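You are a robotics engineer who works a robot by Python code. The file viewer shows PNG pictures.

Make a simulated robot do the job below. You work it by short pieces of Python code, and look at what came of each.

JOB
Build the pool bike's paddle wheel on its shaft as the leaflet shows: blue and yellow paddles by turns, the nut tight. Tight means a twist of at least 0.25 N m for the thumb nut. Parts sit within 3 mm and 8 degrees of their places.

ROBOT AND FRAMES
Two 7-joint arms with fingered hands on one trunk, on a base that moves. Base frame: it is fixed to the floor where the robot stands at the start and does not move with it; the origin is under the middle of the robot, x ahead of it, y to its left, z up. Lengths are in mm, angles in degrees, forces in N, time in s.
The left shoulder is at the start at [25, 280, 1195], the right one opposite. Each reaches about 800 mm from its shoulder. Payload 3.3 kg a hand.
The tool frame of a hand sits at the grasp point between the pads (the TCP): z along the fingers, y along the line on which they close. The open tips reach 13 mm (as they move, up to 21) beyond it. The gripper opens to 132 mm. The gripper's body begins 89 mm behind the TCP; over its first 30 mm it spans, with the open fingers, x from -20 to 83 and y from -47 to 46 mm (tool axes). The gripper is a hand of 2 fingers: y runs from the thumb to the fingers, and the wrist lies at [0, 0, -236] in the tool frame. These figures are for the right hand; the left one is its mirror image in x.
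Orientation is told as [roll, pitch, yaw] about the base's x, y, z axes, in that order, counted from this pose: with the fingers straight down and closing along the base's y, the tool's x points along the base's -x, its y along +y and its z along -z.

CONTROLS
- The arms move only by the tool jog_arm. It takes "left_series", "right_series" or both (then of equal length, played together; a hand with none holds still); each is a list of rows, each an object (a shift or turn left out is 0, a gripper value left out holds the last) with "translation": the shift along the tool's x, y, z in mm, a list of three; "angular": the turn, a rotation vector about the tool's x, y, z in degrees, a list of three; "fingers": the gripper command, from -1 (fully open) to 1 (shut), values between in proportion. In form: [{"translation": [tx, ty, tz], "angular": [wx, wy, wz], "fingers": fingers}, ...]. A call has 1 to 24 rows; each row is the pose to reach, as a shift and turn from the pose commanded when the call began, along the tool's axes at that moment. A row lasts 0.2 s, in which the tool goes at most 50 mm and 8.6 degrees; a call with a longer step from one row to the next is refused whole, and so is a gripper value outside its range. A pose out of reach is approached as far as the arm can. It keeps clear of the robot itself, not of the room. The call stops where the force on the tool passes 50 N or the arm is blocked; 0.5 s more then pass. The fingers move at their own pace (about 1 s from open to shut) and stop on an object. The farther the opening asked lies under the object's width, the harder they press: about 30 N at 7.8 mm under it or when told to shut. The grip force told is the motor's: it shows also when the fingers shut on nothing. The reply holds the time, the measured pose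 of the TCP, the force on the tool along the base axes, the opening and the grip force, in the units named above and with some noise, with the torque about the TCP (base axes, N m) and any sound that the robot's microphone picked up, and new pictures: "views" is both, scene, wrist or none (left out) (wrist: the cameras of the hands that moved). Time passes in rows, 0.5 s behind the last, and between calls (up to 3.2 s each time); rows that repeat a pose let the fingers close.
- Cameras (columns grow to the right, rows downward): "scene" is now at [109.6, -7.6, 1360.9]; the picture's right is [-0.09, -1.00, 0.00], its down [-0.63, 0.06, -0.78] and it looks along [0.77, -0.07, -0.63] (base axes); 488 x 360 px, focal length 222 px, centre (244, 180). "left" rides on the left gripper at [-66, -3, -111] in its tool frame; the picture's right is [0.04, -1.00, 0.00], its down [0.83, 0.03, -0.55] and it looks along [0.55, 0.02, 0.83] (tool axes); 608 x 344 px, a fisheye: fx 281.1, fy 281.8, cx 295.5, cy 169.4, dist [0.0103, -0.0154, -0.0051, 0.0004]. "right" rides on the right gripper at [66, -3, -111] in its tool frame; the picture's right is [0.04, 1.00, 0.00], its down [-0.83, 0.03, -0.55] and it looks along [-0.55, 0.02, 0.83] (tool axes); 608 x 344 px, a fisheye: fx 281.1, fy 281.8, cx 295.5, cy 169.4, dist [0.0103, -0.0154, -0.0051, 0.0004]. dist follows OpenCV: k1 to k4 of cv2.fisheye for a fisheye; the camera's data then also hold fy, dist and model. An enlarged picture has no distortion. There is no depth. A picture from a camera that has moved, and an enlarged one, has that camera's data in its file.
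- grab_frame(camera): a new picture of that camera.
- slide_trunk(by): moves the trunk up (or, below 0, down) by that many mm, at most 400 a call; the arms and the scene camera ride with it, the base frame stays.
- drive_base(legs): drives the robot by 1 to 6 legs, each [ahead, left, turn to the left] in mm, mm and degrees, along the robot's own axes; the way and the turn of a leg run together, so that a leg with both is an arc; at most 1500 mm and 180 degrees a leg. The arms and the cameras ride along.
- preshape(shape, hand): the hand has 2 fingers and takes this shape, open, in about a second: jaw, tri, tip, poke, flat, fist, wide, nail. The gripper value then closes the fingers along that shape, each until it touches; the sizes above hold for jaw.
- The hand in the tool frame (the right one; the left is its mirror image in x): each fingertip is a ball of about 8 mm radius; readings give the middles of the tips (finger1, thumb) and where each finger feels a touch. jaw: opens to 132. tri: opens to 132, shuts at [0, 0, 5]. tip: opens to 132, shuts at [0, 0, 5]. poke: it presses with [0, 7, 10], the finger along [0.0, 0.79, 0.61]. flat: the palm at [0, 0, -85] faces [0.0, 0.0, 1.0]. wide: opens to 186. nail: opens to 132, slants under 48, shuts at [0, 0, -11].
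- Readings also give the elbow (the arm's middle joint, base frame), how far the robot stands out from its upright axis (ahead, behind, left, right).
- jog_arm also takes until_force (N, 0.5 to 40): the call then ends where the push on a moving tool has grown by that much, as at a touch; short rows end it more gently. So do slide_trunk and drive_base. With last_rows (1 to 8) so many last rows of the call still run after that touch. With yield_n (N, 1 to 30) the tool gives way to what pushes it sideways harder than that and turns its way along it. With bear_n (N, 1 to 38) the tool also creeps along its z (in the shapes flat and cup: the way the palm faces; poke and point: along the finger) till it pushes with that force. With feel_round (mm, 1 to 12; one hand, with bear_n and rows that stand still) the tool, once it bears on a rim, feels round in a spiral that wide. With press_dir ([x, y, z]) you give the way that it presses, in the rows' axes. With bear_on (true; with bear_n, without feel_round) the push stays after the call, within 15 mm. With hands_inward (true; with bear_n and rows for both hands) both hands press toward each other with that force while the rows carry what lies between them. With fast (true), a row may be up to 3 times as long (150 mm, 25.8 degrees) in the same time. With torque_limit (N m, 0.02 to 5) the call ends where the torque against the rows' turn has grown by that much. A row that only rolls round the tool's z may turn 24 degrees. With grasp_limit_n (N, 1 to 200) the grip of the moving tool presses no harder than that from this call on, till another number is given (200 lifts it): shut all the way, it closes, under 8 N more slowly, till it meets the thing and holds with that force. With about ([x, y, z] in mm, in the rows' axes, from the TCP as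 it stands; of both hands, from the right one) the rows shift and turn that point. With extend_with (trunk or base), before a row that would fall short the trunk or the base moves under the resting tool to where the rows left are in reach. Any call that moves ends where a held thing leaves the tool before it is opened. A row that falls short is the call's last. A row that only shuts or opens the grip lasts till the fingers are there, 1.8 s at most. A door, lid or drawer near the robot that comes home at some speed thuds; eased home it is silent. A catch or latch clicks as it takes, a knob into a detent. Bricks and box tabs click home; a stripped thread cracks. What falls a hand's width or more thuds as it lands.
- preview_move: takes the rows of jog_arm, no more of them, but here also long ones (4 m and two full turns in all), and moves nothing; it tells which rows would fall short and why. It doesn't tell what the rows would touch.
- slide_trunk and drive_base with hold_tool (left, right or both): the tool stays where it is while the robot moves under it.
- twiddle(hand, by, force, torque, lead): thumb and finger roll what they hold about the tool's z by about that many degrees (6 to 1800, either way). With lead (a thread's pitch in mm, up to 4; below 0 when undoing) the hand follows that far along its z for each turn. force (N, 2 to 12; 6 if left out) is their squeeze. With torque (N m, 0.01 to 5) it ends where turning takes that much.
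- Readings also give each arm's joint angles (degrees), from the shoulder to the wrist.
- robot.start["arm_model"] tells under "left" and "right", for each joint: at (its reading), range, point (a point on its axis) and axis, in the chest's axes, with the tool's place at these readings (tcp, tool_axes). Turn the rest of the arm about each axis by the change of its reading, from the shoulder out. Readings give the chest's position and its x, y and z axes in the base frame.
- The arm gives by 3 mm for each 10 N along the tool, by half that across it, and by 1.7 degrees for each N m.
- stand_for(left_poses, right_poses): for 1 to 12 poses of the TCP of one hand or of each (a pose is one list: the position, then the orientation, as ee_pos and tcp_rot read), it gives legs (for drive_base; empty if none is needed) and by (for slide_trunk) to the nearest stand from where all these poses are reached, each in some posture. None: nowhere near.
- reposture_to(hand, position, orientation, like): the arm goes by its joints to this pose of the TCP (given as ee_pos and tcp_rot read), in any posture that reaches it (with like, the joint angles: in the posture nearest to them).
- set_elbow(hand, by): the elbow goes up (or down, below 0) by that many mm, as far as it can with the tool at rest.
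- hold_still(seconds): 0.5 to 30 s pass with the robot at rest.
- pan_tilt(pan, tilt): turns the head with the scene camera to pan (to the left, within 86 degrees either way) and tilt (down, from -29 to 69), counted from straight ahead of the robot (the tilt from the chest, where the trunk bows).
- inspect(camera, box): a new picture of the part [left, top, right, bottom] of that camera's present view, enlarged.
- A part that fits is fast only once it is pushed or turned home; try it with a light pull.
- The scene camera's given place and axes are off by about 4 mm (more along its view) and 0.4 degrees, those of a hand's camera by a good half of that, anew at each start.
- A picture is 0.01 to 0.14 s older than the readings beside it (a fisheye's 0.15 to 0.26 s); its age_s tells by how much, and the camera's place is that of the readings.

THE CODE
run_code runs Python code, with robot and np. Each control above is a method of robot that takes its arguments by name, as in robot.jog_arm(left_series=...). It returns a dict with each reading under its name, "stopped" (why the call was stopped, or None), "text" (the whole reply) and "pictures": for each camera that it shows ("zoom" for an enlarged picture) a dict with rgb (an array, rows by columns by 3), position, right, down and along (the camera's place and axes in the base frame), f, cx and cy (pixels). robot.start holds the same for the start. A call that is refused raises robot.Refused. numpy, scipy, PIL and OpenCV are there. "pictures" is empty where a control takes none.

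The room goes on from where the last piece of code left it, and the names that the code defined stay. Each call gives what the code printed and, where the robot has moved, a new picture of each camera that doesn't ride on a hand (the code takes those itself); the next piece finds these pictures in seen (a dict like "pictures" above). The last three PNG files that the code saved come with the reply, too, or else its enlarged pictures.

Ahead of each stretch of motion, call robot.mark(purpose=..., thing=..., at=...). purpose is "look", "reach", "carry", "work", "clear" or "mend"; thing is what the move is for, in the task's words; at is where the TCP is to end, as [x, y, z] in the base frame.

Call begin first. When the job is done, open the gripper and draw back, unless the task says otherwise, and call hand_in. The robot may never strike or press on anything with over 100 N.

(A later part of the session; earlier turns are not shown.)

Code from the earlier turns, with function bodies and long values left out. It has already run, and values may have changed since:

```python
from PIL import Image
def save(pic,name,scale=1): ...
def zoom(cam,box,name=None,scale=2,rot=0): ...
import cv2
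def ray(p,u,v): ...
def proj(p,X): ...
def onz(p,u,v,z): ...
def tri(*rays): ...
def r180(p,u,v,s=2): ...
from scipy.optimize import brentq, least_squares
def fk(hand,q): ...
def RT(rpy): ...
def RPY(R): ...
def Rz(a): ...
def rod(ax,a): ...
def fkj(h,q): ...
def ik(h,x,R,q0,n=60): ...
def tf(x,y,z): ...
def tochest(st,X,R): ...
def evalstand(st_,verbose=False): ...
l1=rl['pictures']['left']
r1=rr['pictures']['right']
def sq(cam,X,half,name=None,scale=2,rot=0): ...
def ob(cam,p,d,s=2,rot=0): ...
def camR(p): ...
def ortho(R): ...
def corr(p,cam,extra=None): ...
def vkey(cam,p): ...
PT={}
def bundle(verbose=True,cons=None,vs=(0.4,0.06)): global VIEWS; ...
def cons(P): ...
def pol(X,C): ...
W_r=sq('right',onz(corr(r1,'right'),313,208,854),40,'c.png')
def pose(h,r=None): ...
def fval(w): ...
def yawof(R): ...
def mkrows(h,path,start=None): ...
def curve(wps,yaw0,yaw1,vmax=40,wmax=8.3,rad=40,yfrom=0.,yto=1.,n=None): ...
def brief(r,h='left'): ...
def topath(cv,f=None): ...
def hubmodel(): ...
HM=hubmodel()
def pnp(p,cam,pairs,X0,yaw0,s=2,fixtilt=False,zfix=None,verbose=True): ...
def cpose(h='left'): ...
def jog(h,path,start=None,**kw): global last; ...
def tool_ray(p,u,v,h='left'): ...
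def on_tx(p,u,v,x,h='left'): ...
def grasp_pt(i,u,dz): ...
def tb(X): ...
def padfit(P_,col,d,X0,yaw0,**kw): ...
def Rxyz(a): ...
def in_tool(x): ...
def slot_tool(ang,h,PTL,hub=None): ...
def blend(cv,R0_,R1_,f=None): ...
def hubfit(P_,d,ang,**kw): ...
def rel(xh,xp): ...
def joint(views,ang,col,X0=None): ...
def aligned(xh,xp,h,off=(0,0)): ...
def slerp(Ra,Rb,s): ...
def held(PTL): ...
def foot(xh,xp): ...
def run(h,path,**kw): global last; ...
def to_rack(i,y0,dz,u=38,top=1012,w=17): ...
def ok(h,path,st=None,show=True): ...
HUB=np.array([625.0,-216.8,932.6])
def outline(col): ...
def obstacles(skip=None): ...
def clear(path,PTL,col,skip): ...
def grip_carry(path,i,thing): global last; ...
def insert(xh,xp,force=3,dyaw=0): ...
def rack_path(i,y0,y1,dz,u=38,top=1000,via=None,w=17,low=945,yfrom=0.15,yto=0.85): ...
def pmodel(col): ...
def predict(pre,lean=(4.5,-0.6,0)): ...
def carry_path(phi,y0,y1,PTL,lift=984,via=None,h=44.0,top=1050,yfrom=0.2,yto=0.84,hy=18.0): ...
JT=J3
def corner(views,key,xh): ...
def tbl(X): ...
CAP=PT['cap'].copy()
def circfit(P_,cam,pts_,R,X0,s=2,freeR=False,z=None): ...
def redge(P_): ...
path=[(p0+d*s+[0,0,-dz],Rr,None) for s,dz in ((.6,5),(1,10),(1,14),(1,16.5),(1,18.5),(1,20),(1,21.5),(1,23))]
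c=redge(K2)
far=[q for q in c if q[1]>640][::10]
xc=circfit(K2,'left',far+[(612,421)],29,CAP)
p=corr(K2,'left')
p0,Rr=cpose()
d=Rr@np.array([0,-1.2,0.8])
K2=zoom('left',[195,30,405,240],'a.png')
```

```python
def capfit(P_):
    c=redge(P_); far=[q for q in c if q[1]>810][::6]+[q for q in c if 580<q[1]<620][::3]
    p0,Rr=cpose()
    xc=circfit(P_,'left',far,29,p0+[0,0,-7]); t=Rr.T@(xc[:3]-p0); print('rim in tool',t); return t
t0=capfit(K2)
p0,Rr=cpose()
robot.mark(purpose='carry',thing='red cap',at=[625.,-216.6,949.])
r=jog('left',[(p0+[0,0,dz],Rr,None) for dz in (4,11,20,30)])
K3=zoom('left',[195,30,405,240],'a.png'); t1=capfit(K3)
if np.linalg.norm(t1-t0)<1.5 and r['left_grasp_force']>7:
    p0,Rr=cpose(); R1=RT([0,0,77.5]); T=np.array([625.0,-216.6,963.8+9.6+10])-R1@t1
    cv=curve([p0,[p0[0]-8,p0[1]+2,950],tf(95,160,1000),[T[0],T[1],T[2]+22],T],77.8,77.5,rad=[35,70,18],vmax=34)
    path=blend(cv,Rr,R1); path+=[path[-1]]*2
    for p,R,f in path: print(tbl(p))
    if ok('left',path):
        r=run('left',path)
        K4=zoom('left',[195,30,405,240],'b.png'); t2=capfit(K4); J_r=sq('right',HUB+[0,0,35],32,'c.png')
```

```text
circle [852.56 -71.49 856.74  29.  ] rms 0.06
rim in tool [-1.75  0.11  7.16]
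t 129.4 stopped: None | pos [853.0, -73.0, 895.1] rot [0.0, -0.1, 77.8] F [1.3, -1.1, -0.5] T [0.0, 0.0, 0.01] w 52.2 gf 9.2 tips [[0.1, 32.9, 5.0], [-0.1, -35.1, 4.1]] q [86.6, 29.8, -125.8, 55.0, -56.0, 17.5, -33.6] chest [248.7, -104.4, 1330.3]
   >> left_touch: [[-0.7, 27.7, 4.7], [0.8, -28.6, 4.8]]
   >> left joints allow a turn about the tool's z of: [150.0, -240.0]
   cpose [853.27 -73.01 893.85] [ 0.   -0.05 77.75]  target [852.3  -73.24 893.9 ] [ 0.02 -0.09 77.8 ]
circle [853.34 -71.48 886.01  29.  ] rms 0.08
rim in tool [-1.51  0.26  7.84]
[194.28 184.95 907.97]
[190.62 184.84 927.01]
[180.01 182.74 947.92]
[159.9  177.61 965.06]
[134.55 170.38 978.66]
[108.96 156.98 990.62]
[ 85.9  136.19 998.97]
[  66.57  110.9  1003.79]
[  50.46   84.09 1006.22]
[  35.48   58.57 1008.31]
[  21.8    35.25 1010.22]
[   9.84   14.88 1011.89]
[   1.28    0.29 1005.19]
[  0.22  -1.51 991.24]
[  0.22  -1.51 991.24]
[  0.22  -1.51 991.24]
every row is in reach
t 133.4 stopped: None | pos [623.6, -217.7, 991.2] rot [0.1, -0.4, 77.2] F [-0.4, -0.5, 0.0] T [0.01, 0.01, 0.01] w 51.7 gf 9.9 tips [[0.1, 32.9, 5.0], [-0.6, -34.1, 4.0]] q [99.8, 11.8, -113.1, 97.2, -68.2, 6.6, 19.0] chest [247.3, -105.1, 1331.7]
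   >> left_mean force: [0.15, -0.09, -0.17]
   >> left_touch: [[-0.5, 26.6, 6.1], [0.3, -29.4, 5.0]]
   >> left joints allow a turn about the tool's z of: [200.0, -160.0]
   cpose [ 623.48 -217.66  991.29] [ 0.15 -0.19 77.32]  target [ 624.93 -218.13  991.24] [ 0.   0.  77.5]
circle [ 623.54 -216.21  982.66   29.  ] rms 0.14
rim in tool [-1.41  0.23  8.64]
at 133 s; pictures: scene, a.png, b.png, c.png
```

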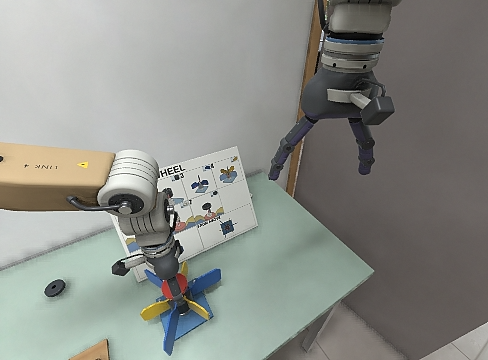

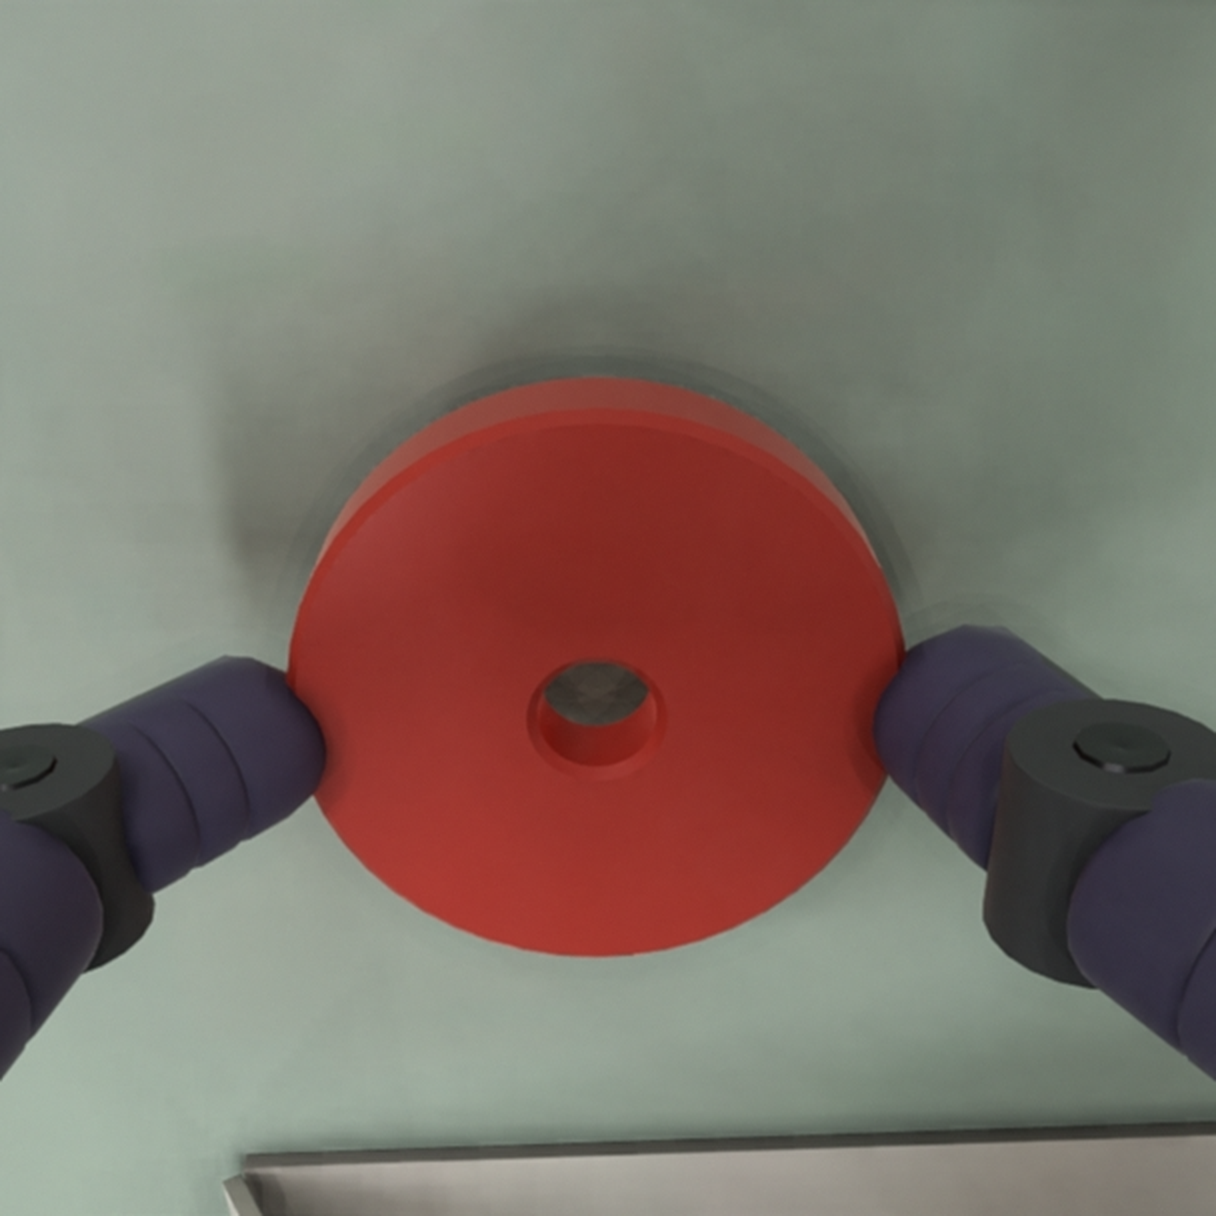

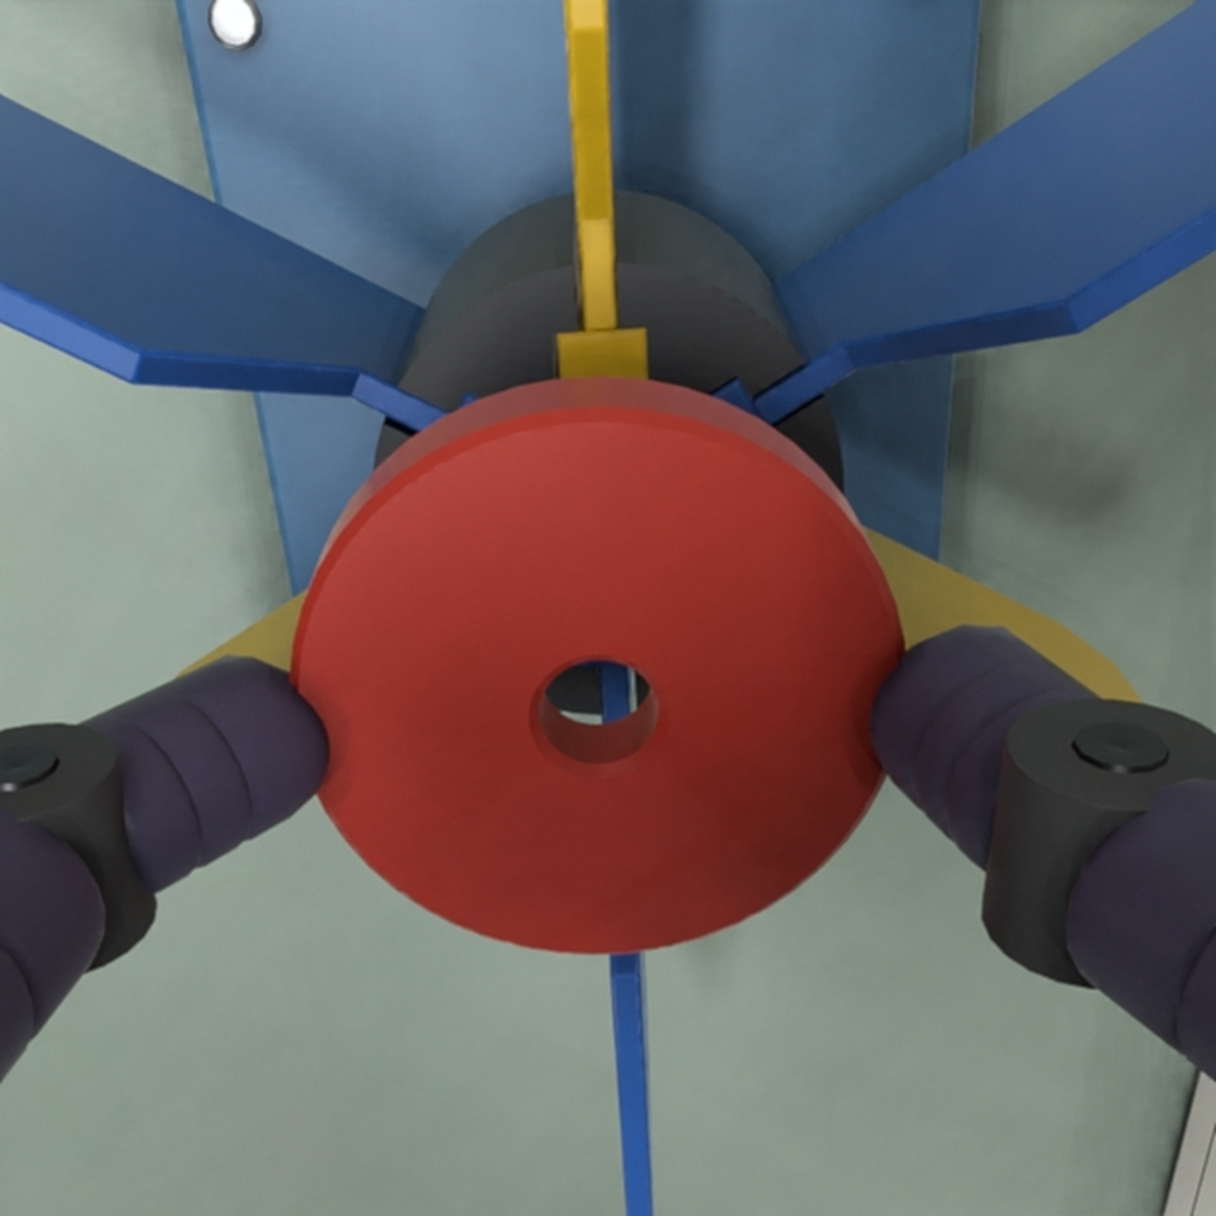

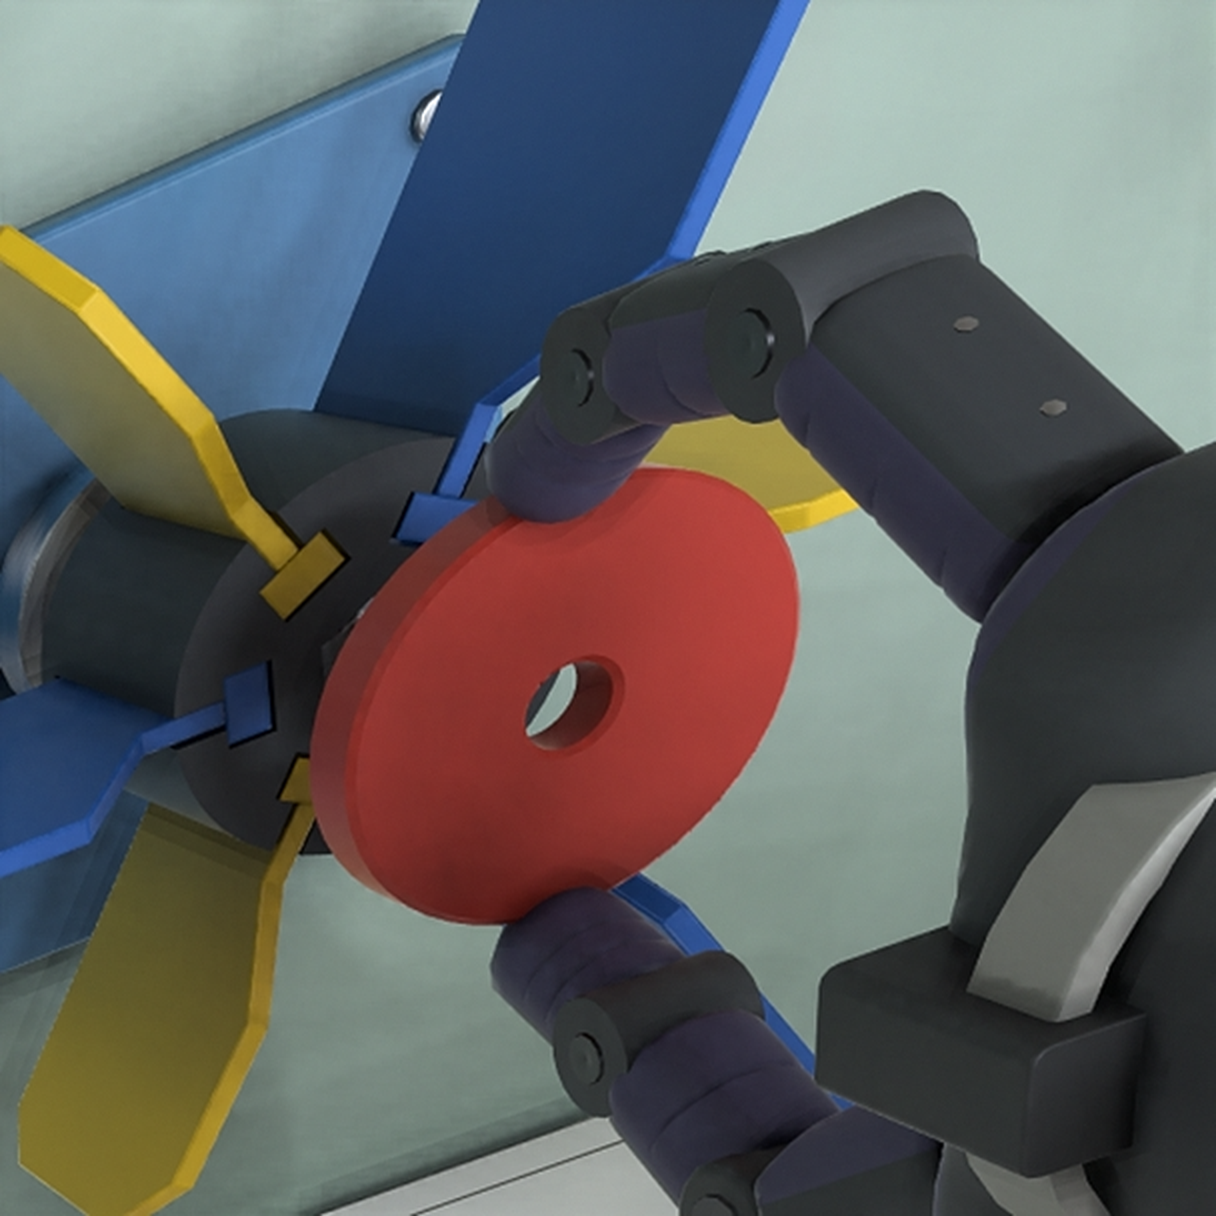

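```python
hd={(0,'oa'):(648,327),(0,'ob'):(555,333),(5,'ra'):(824,397),(5,'ob'):(739,377),(1,'rb'):(388,418),(1,'oa'):(469,396)}
xh=pnp(K4,'left',[(HM[k],v) for k,v in hd.items()],HUB,77.5,fixtilt=True)
p0,Rr=cpose(); C=p0+Rr@t2; pc=corr(K4,'left')
print('cap',C,'hole',onz(pc,598/2,716/2,C[2]+0.8))
print('screw',onz(pc,235/2,23/2,859.5)-PT['NL'],onz(pc,235/2,23/2,859.5)-PT['FL'])
xb=circfit(K4,'left',[(440,279),(500,214),(560,193),(640,192),(700,213),(760,262)],29,HUB,z=888.6)
# right camera: hub and cap hole
pr=corr(J_r,'right'); hr={(2,'oa'):(259,593),(2,'ob'):(321,529)}
hr={(1,'ib'):(393,541),(1,'ob'):(412,491),(2,'ia'):(350,560),(2,'oa'):(321,529),(2,'ib'):(286,620),(2,'ob'):(259,593),(3,'ia'):(270,658),(3,'ib'):(274,729),(3,'ob'):(229,748),(3,'oa'):(223,678)}
s=least_squares(lambda H:np.r_[np.concatenate([proj(pr,H+Rz(77.5)@HM[k])-np.array(uv)/2 for k,uv in hr.items()]),(H-HUB)/2],HUB); print(s.x,np.abs(s.fun).max())
o,d=ray(pr,575/2,704/2); o2,d2=ray(pc,598/2,716/2)
print('hole minus hub',tri((o-s.x,d),(o2-xh[:3],d2)))
```

```text
pnp [ 625.74 -215.92  931.7    -0.      0.     78.1 ] rms 0.97
cap [ 623.54 -216.21  982.66] hole [ 623.7  -216.16  983.46]
screw [ 0.16  1.34 -0.17] [-99.8   20.84  -0.17]
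circle [ 625.78 -214.85  932.6    29.  ] rms 0.2
[ 625.21 -216.8   932.5 ] 2.3102369878951095
hole minus hub (array([-2.19, -0.38, 51.38]), [0.11562349528096218, 0.11562349528097655])
at 133 s; pictures: none, as the robot has not moved
```

```python
d=np.array([2.15,0.5,0])
path=[(p0+d+[0,0,-dz],Rr,None) for dz in (2,5,8,11,14,20,27,34,38,41,44)]
r=jog('left',path,until_force=3)
K5=zoom('left',[195,30,405,240],'b.png'); t3=capfit(K5); J_r=sq('right',HUB+[0,0,10],32,'c.png')
```

```text
t 135.2 stopped: stopped in row 6 (left hand): the force on the tool changed by as much as was asked; the commanded pose now lies on the row's line, as far along as the tool got | pos [622.1, -217.0, 979.1] rot [0.2, -0.2, 77.2] F [-7.6, 1.7, 3.2] T [0.01, 0.11, 0.03] w 40.8 gf 9.7 tips [[-0.2, 28.3, 3.9], [0.2, -20.3, 2.0]] q [98.2, 11.5, -113.8, 95.8, -67.4, 5.8, 17.9] chest [244.8, -102.8, 1332.3]
   >> left_touch: [[-0.3, 22.4, 4.4], -]
   >> left joints allow a turn about the tool's z of: [200.0, -160.0]
   >> stopped in row 6 (left hand): the force on the tool changed by as much as was asked; the commanded pose now lies on the row's line, as far along as the tool got
   cpose [ 623.24 -217.9   979.27] [ 0.26 -0.39 77.21]  target [ 625.63 -217.16  947.29] [ 0.15 -0.19 77.32]
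circle [ 622.58 -216.57  963.15   29.  ] rms 0.83
rim in tool [-0.47  3.25 15.57]
at 136 s; pictures: scene, b.png, c.png
```

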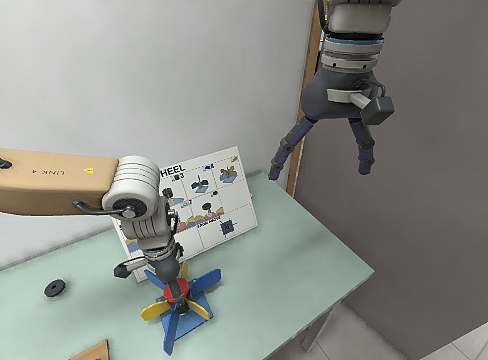

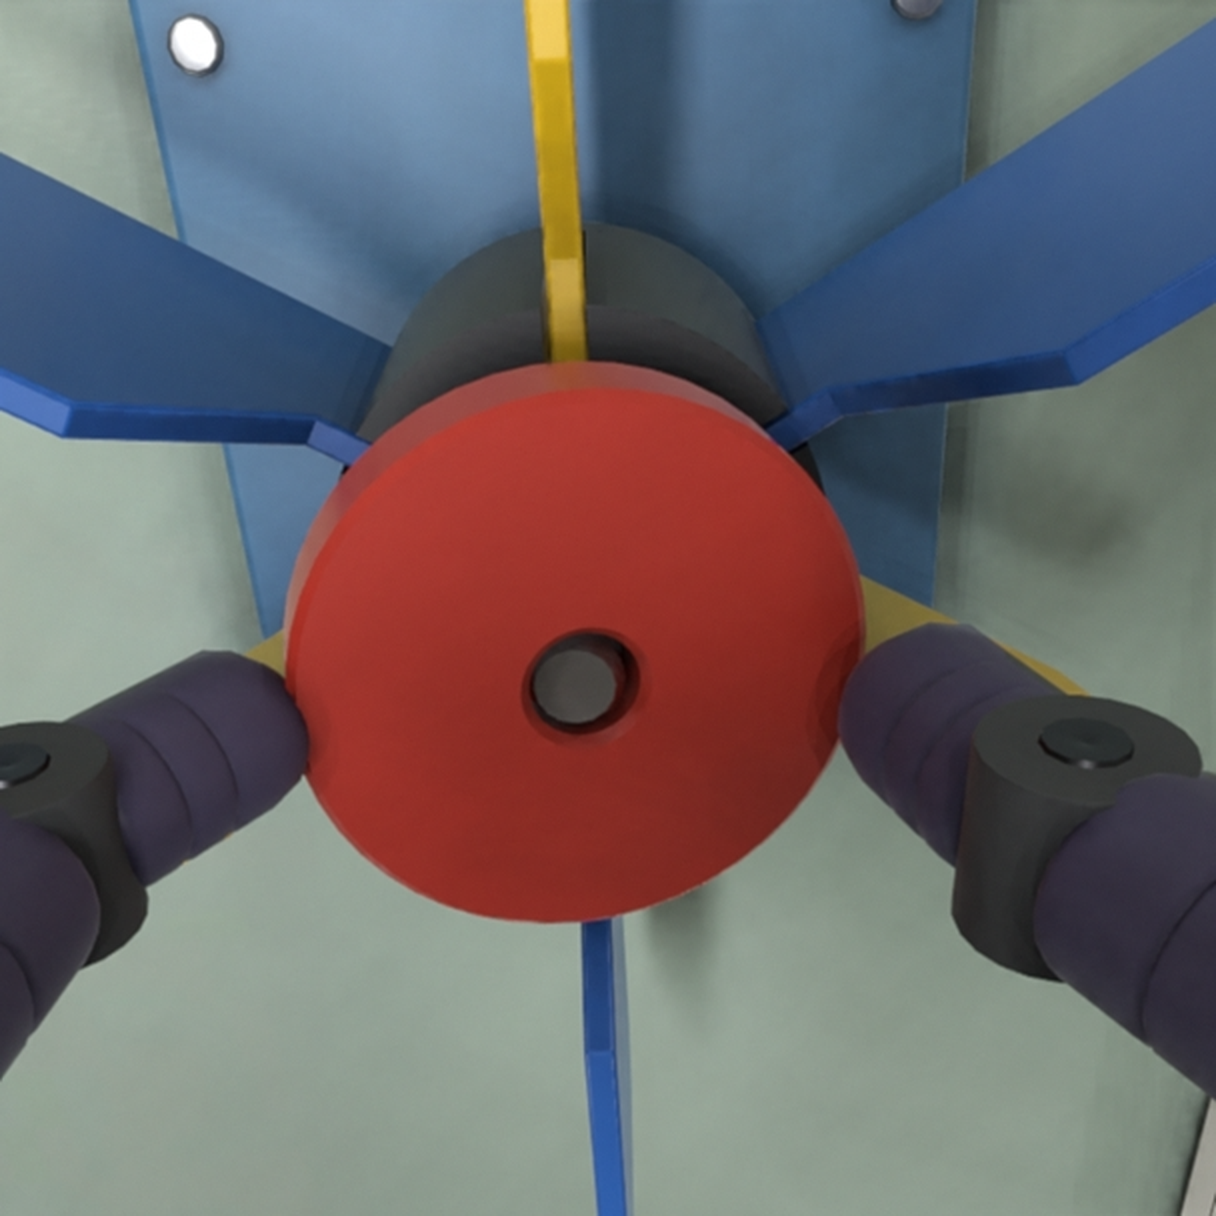

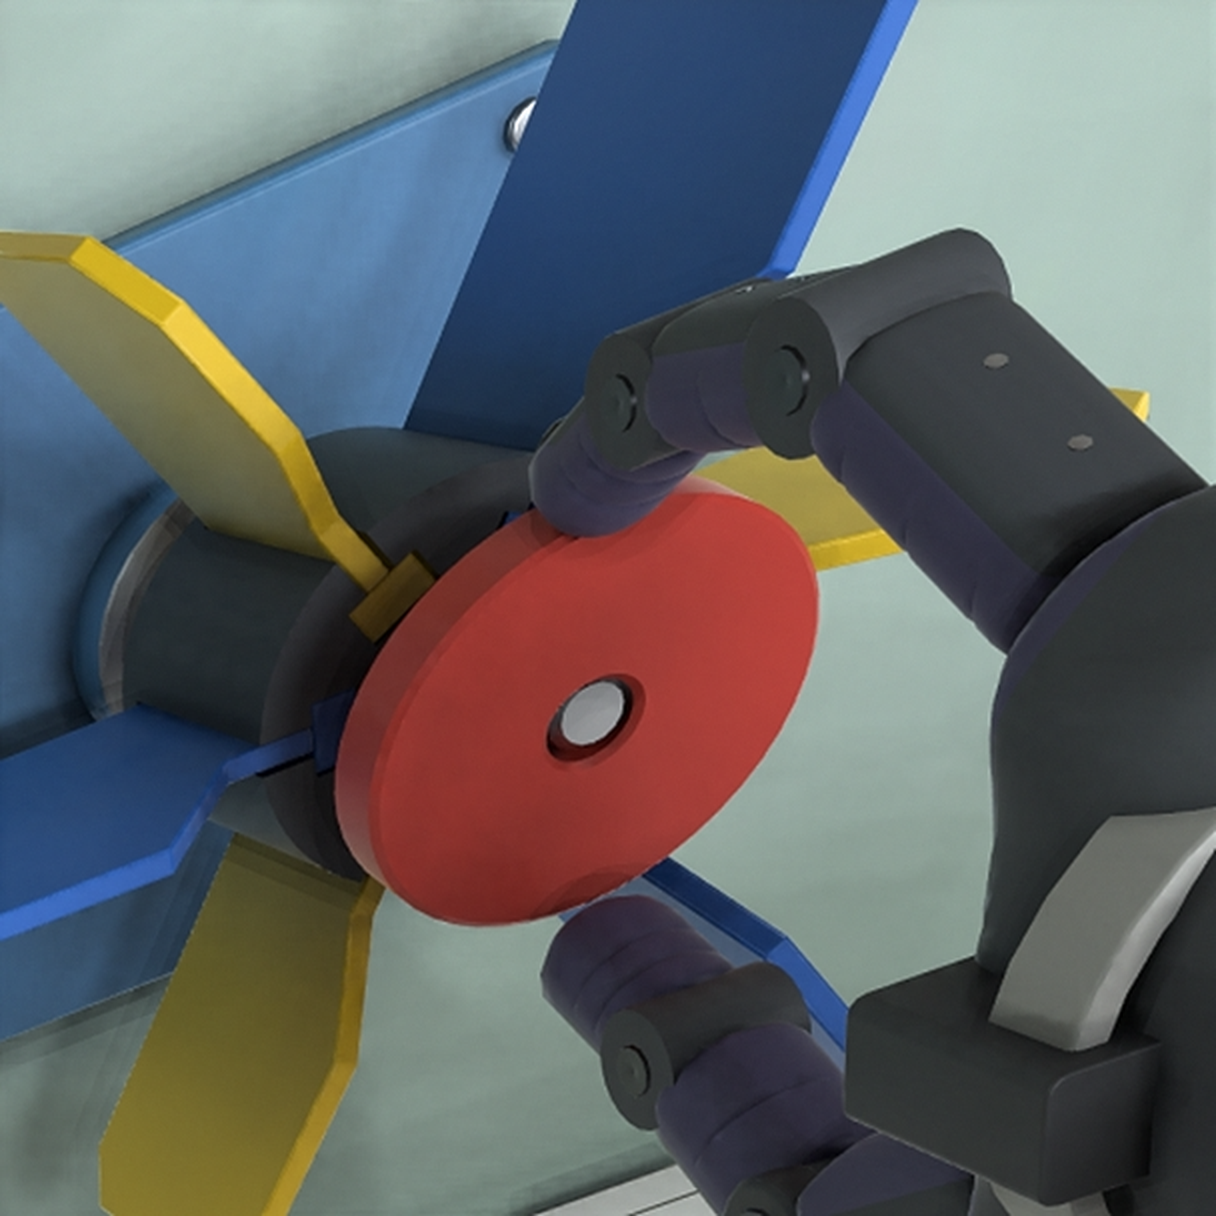

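```python
robot.mark(purpose='mend',thing='red cap',at=[623.,-217.,979.])
r=robot.jog_arm(left_series=[{'fingers':fval(60)},{'fingers':fval(72)},{'fingers':fval(72)},{'fingers':fval(72)}]); last=r; brief(r)
K5=zoom('left',[195,30,405,240],'b.png'); J_r=sq('right',HUB+[0,0,10],32,'c.png')
```

```text
t 137.2 stopped: None | pos [626.7, -216.9, 978.9] rot [0.0, -0.4, 77.3] F [-0.1, -0.4, -0.1] T [-0.03, -0.03, -0.04] w 72.2 gf 0.1 tips [[0.4, 43.9, 5.2], [-0.1, -44.9, 5.5]] q [98.2, 11.6, -113.9, 95.9, -67.4, 5.4, 18.0] chest [246.9, -105.2, 1331.7]
   >> left_mean force: [0.01, -0.12, -0.04]
   >> left joints allow a turn about the tool's z of: [200.0, -160.0]
at 137 s; pictures: scene, b.png, c.png
```

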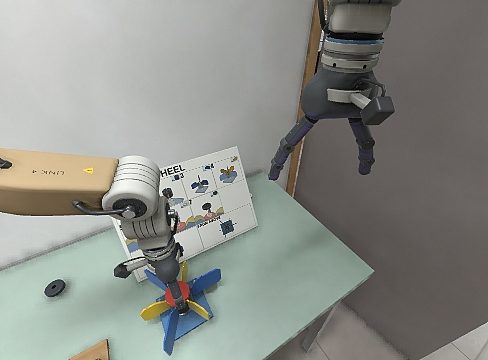

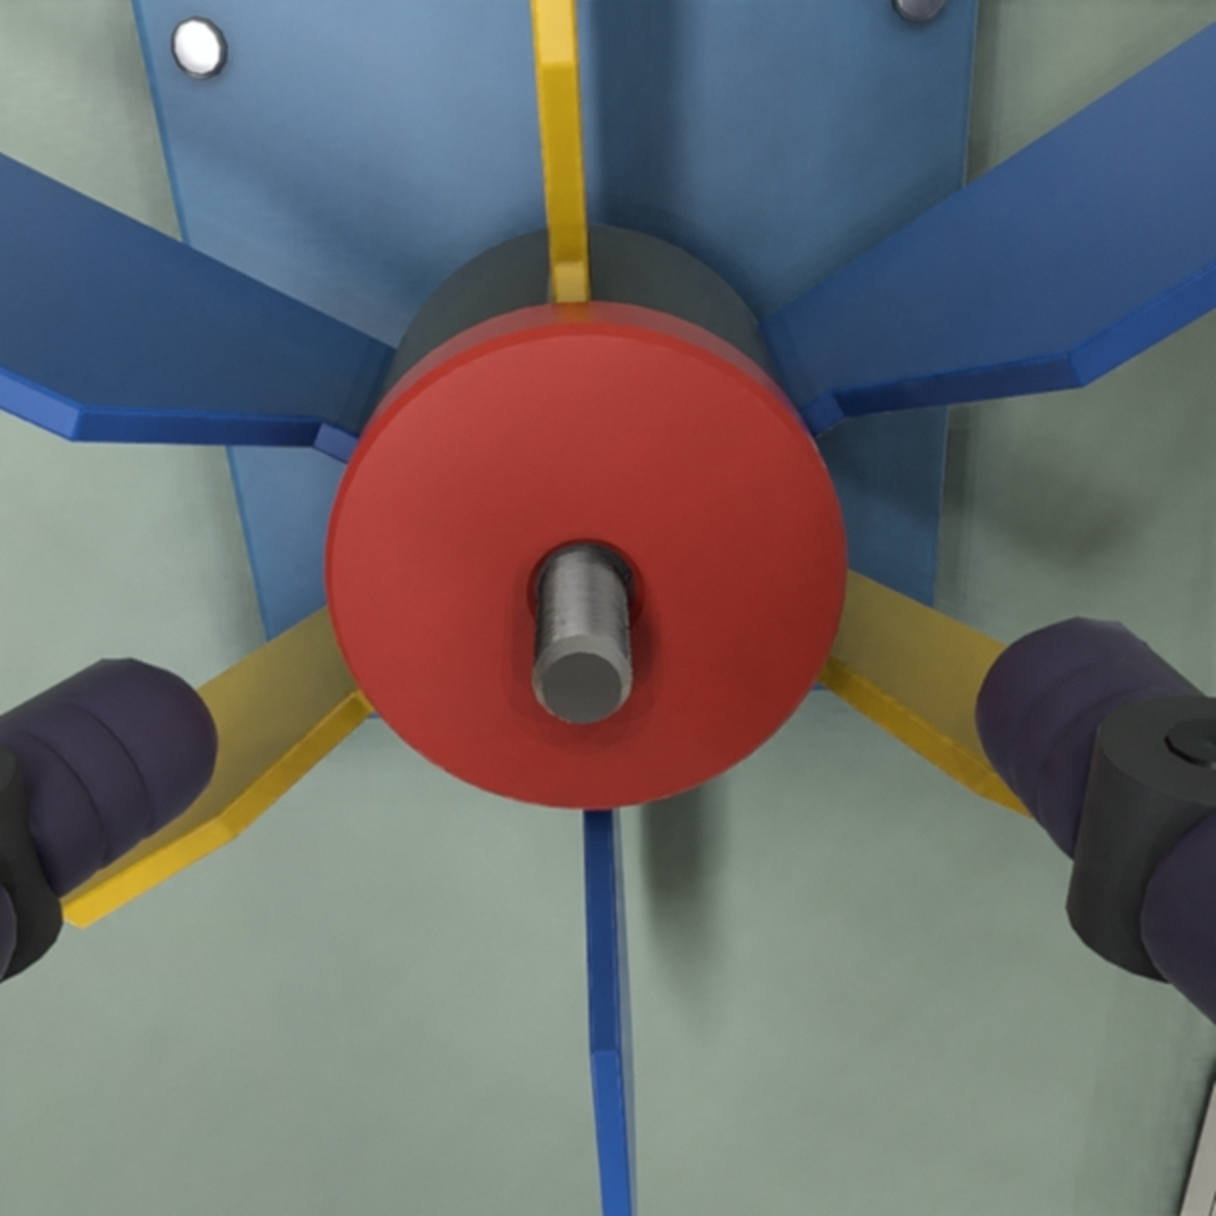

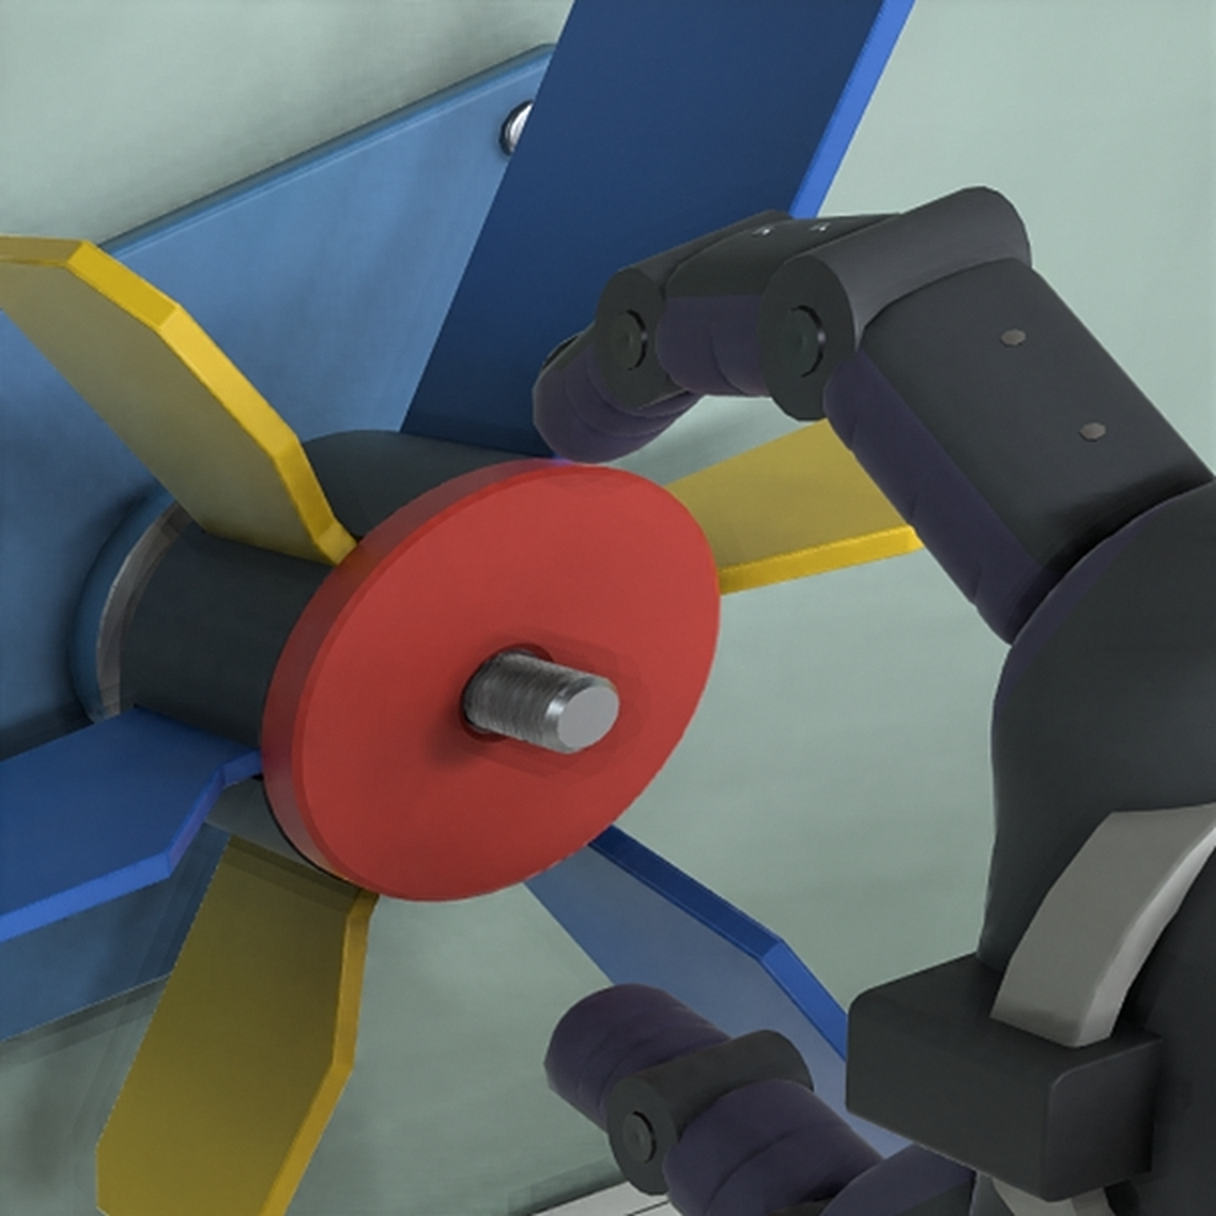

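```python
c=redge(K5); far=[q for q in c if q[1]>560][::8]
xc=circfit(K5,'left',far+[(580,323)],29,HUB+[0,0,9]); pc=corr(K5,'left')
print('tip',onz(pc,581/2,687/2,xc[2]+22))
# thread pitch from the earlier close view
pt=corr(JT,'left'); g=cv2.cvtColor(JT['rgb'],cv2.COLOR_RGB2GRAY).astype(float)
o=pt['position']; dirv=(o-PT['tip'])[:2]; dirv/=np.linalg.norm(dirv)
off=np.array([626.2,-216.0]); zz=np.arange(934,958,0.02); best=None
from scipy.ndimage import map_coordinates
uv=np.array([proj(pt,np.r_[off+5*dirv,z]) for z in zz]); prof=map_coordinates(g,[uv[:,1],uv[:,0]],order=1); prof-=np.convolve(prof,np.ones(151)/151,'same')
fs=np.linspace(0.4,1.3,400); amp=[abs(np.sum((prof*np.hanning(len(prof)))*np.exp(2j*np.pi*f*zz))) for f in fs]; print('pitch',1/fs[np.argmax(amp)])
# table edge, right side
cr1=corr(r1,'right'); cl1=corr(l1,'left')
for nm,p_,uv in [('front right corner',cr1,(321/2,130/2)),('back right corner',cr1,(563/2,495/2)),('front left corner',cl1,(397/2,440/2)),('front right',cl1,(1092/2,130/2)),('back left',cl1,(133/2,102/2))]:
    print(nm,tbl(onz(p_,*uv,848)))
print('door foot',tbl(onz(cr1,296/2,37/2,0)),tbl(onz(cr1,0/2,135/2,0)),tbl(onz(cr1,350/2,105/2,0)))
WASH=onz(corr(W_r,'right'),617/2,600/2,857.5); print('washer',WASH,tbl(WASH),'robot',tbl([242.5,-104.2,0]))
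print('leg',tbl([370,-675,0]))
```

```text
circle [ 624.52 -216.15  941.83   29.  ] rms 0.1
tip [ 623.88 -216.61  963.83]
pitch 1.5011286681715574
front right corner [-197.42 -535.14  848.  ]
back right corner [ 397.24 -529.82  848.  ]
front left corner [-196.36  532.78  848.  ]
front right [-197.64 -532.94  848.  ]
back left [395.16 533.7  848.  ]
door foot [-484.49 -928.69    0.  ] [-1149.25 -2363.34     0.  ] [-240.59 -886.25    0.  ]
washer [ 827.68 -647.27  857.5 ] [ 281.8  -383.59  857.5 ] robot [-396.98   36.66    0.  ]
leg [-161.98 -498.92    0.  ]
at 137 s; pictures: none, as the robot has not moved
```

```python
from PIL import ImageDraw
Z=zoom('scene',[95,140,275,320]); pc=corr(Z,'scene'); p0,Rr=cpose()
im=Image.fromarray(Z['rgb']).resize((488*3,360*3),Image.LANCZOS); dr=ImageDraw.Draw(im)
for xx in range(-100,101,25):
    q=[tuple(proj(pc,p0+Rr@np.array([xx,0,zz]))*3) for zz in range(20,-301,-20)]; dr.line(q,fill=(255,255,0) if xx%50 else (255,0,0),width=1); dr.text(q[0],str(xx),fill=(0,0,0))
for zz in range(0,-301,-50):
    q=[tuple(proj(pc,p0+Rr@np.array([xx,0,zz]))*3) for xx in (-100,100)]; dr.line(q,fill=(0,255,0),width=1); dr.text(q[1],str(zz),fill=(0,0,0))
im.save('a.png')
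Wz=zoom('right',[270,150,390,300],'b.png',2,180)
```

```text
at 137 s; pictures: a.png, b.png
```

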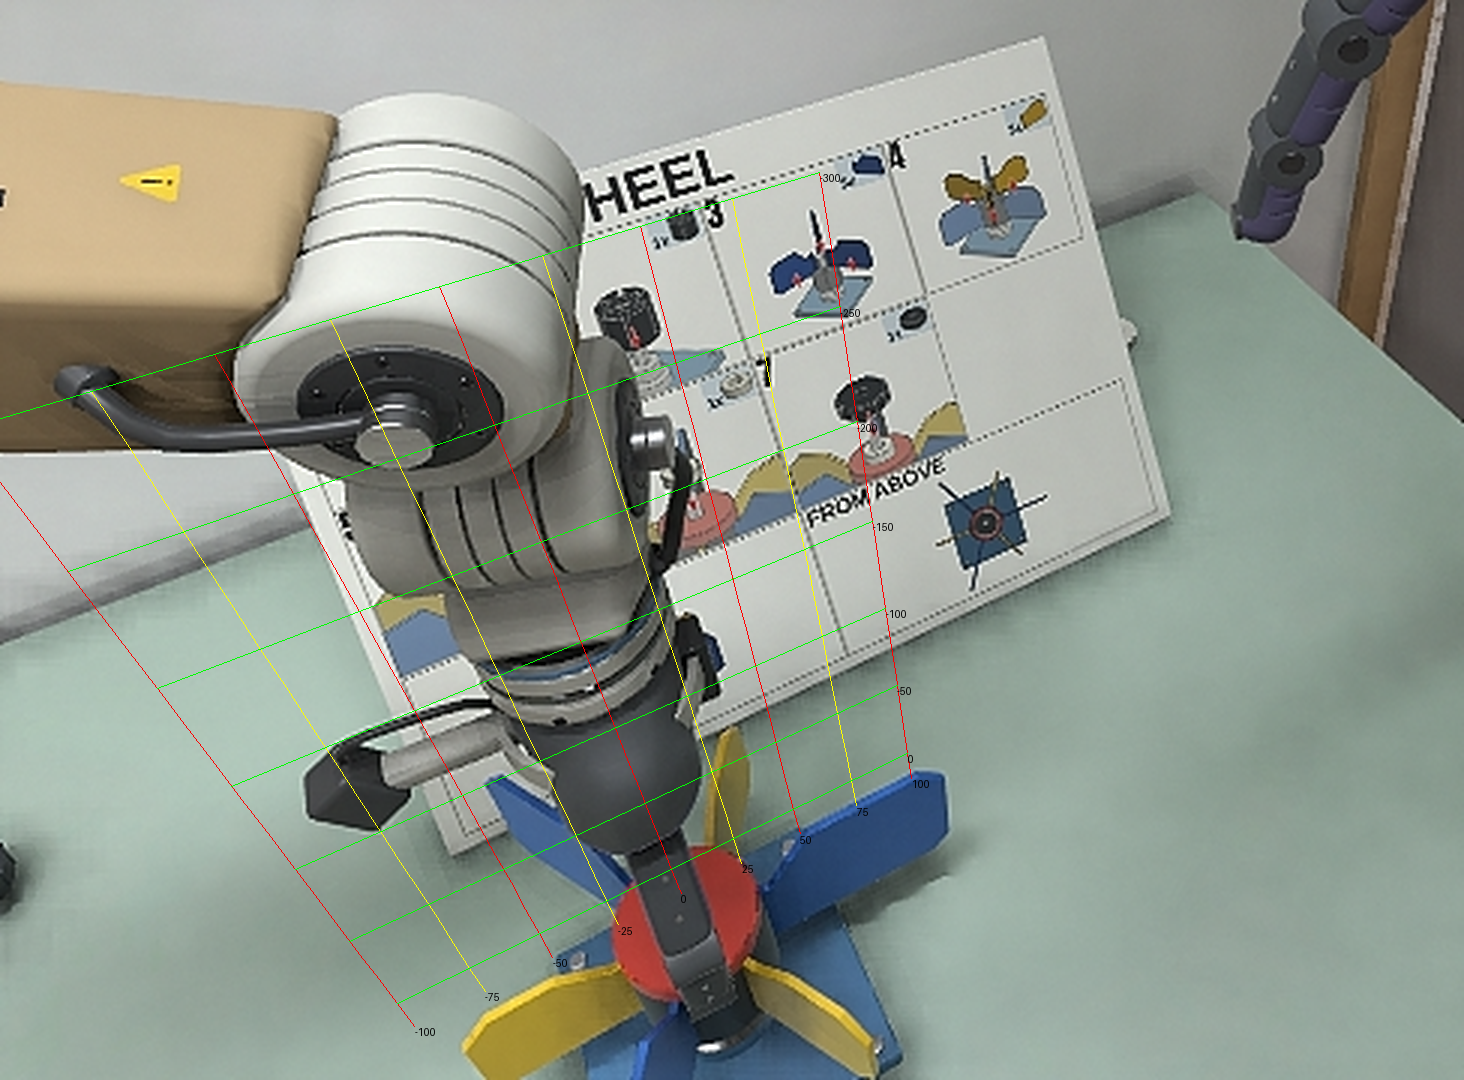

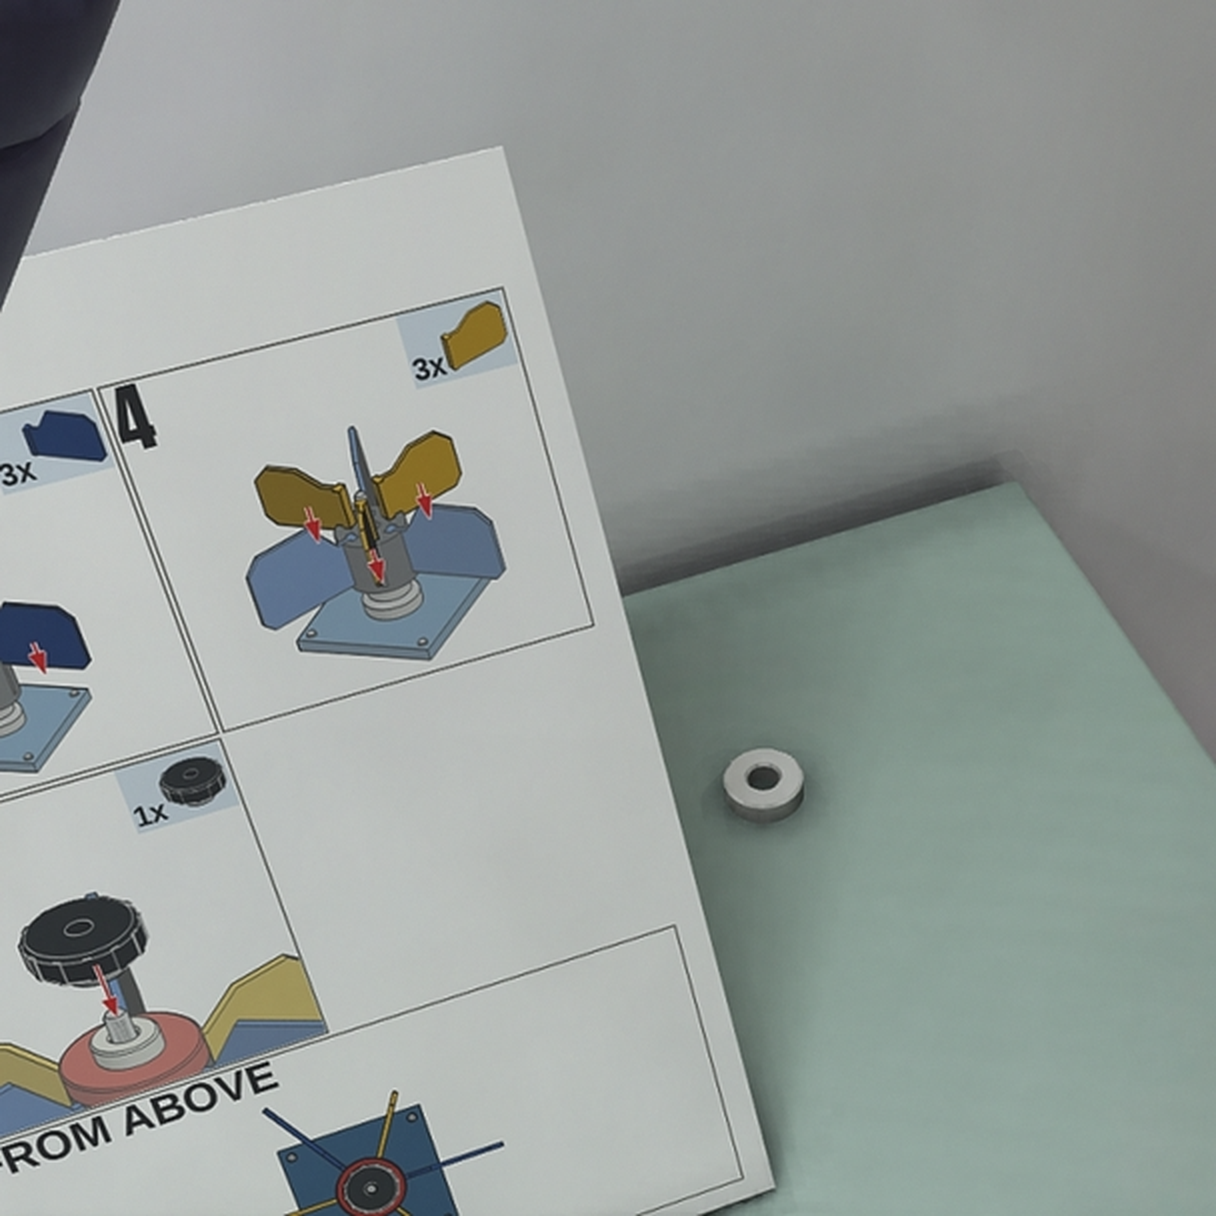

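```python
NUT=PT['nut'].copy(); G=np.array([NUT[0],NUT[1],893.])
robot.mark(purpose='reach',thing='thumb nut',at=[float(G[0]),float(G[1]),871.])
p0,Rr=cpose(); R1=RT([0,0,110])
cv=curve([p0,[p0[0]+3,p0[1]+6,1000],tf(110,200,995),[G[0],G[1],945],G],77.3,110,rad=[12,70,35],vmax=40,yfrom=0.15,yto=0.8)
path=blend(cv,Rr,R1,fval(62)); path+=[path[-1]]*2
for p,R,f in path: print(tbl(p))
if ok('left',path):
    r=robot.preshape(shape='tip',hand='left'); last=r; brief(r)
    r=run('left',path)
    N1=zoom('left',[215,50,385,220],'a.png'); N_r=sq('right',NUT,25,'c.png')
```

```text
[  2.42   4.51 994.26]
[ 11.97  22.67 999.55]
[ 25.05  46.33 998.95]
[ 40.03  73.42 998.25]
[ 56.49 103.2  997.49]
[ 74.   134.89 996.67]
[ 93.49 166.86 994.66]
[116.41 196.67 989.64]
[141.95 222.94 981.7 ]
[168.74 245.04 971.51]
[194.48 264.78 961.22]
[217.57 282.48 950.74]
[231.85 293.43 931.24]
[235.05 295.88 909.55]
[235.05 295.88 893.  ]
[235.05 295.88 893.  ]
[235.05 295.88 893.  ]
every row is in reach
t 138.1 stopped: None | pos [626.7, -216.9, 978.9] rot [0.0, -0.4, 77.3] F [0.0, 0.8, 0.3] T [0.03, 0.04, -0.04] w 131.0 gf 0.0 tips [[-0.7, 74.2, 5.0], [-0.8, -74.5, 4.6]] q [98.2, 11.6, -113.9, 95.9, -67.4, 5.4, 18.0] chest [246.9, -105.2, 1331.7]
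t 142.4 stopped: None | pos [914.1, 28.4, 891.5] rot [-0.1, 0.3, 110.1] F [0.1, -0.1, 0.7] T [-0.01, -0.01, 0.03] w 62.4 gf 0.2 tips [[-0.1, 39.2, 4.8], [0.0, -40.3, 5.0]] q [80.1, 33.8, -126.1, 31.4, -56.9, 29.1, -23.6] chest [248.8, -103.4, 1334.1]
   >> left_mean force: [-0.04, 0.05, -0.23]
   >> left joints allow a turn about the tool's z of: [160.0, -200.0]
   cpose [913.12  28.32 893.4 ] [ -0.16   0.26 110.19]  target [912.61  28.5  893.  ] [  0.   0. 110.]
at 142 s; pictures: scene, a.png, c.png
```

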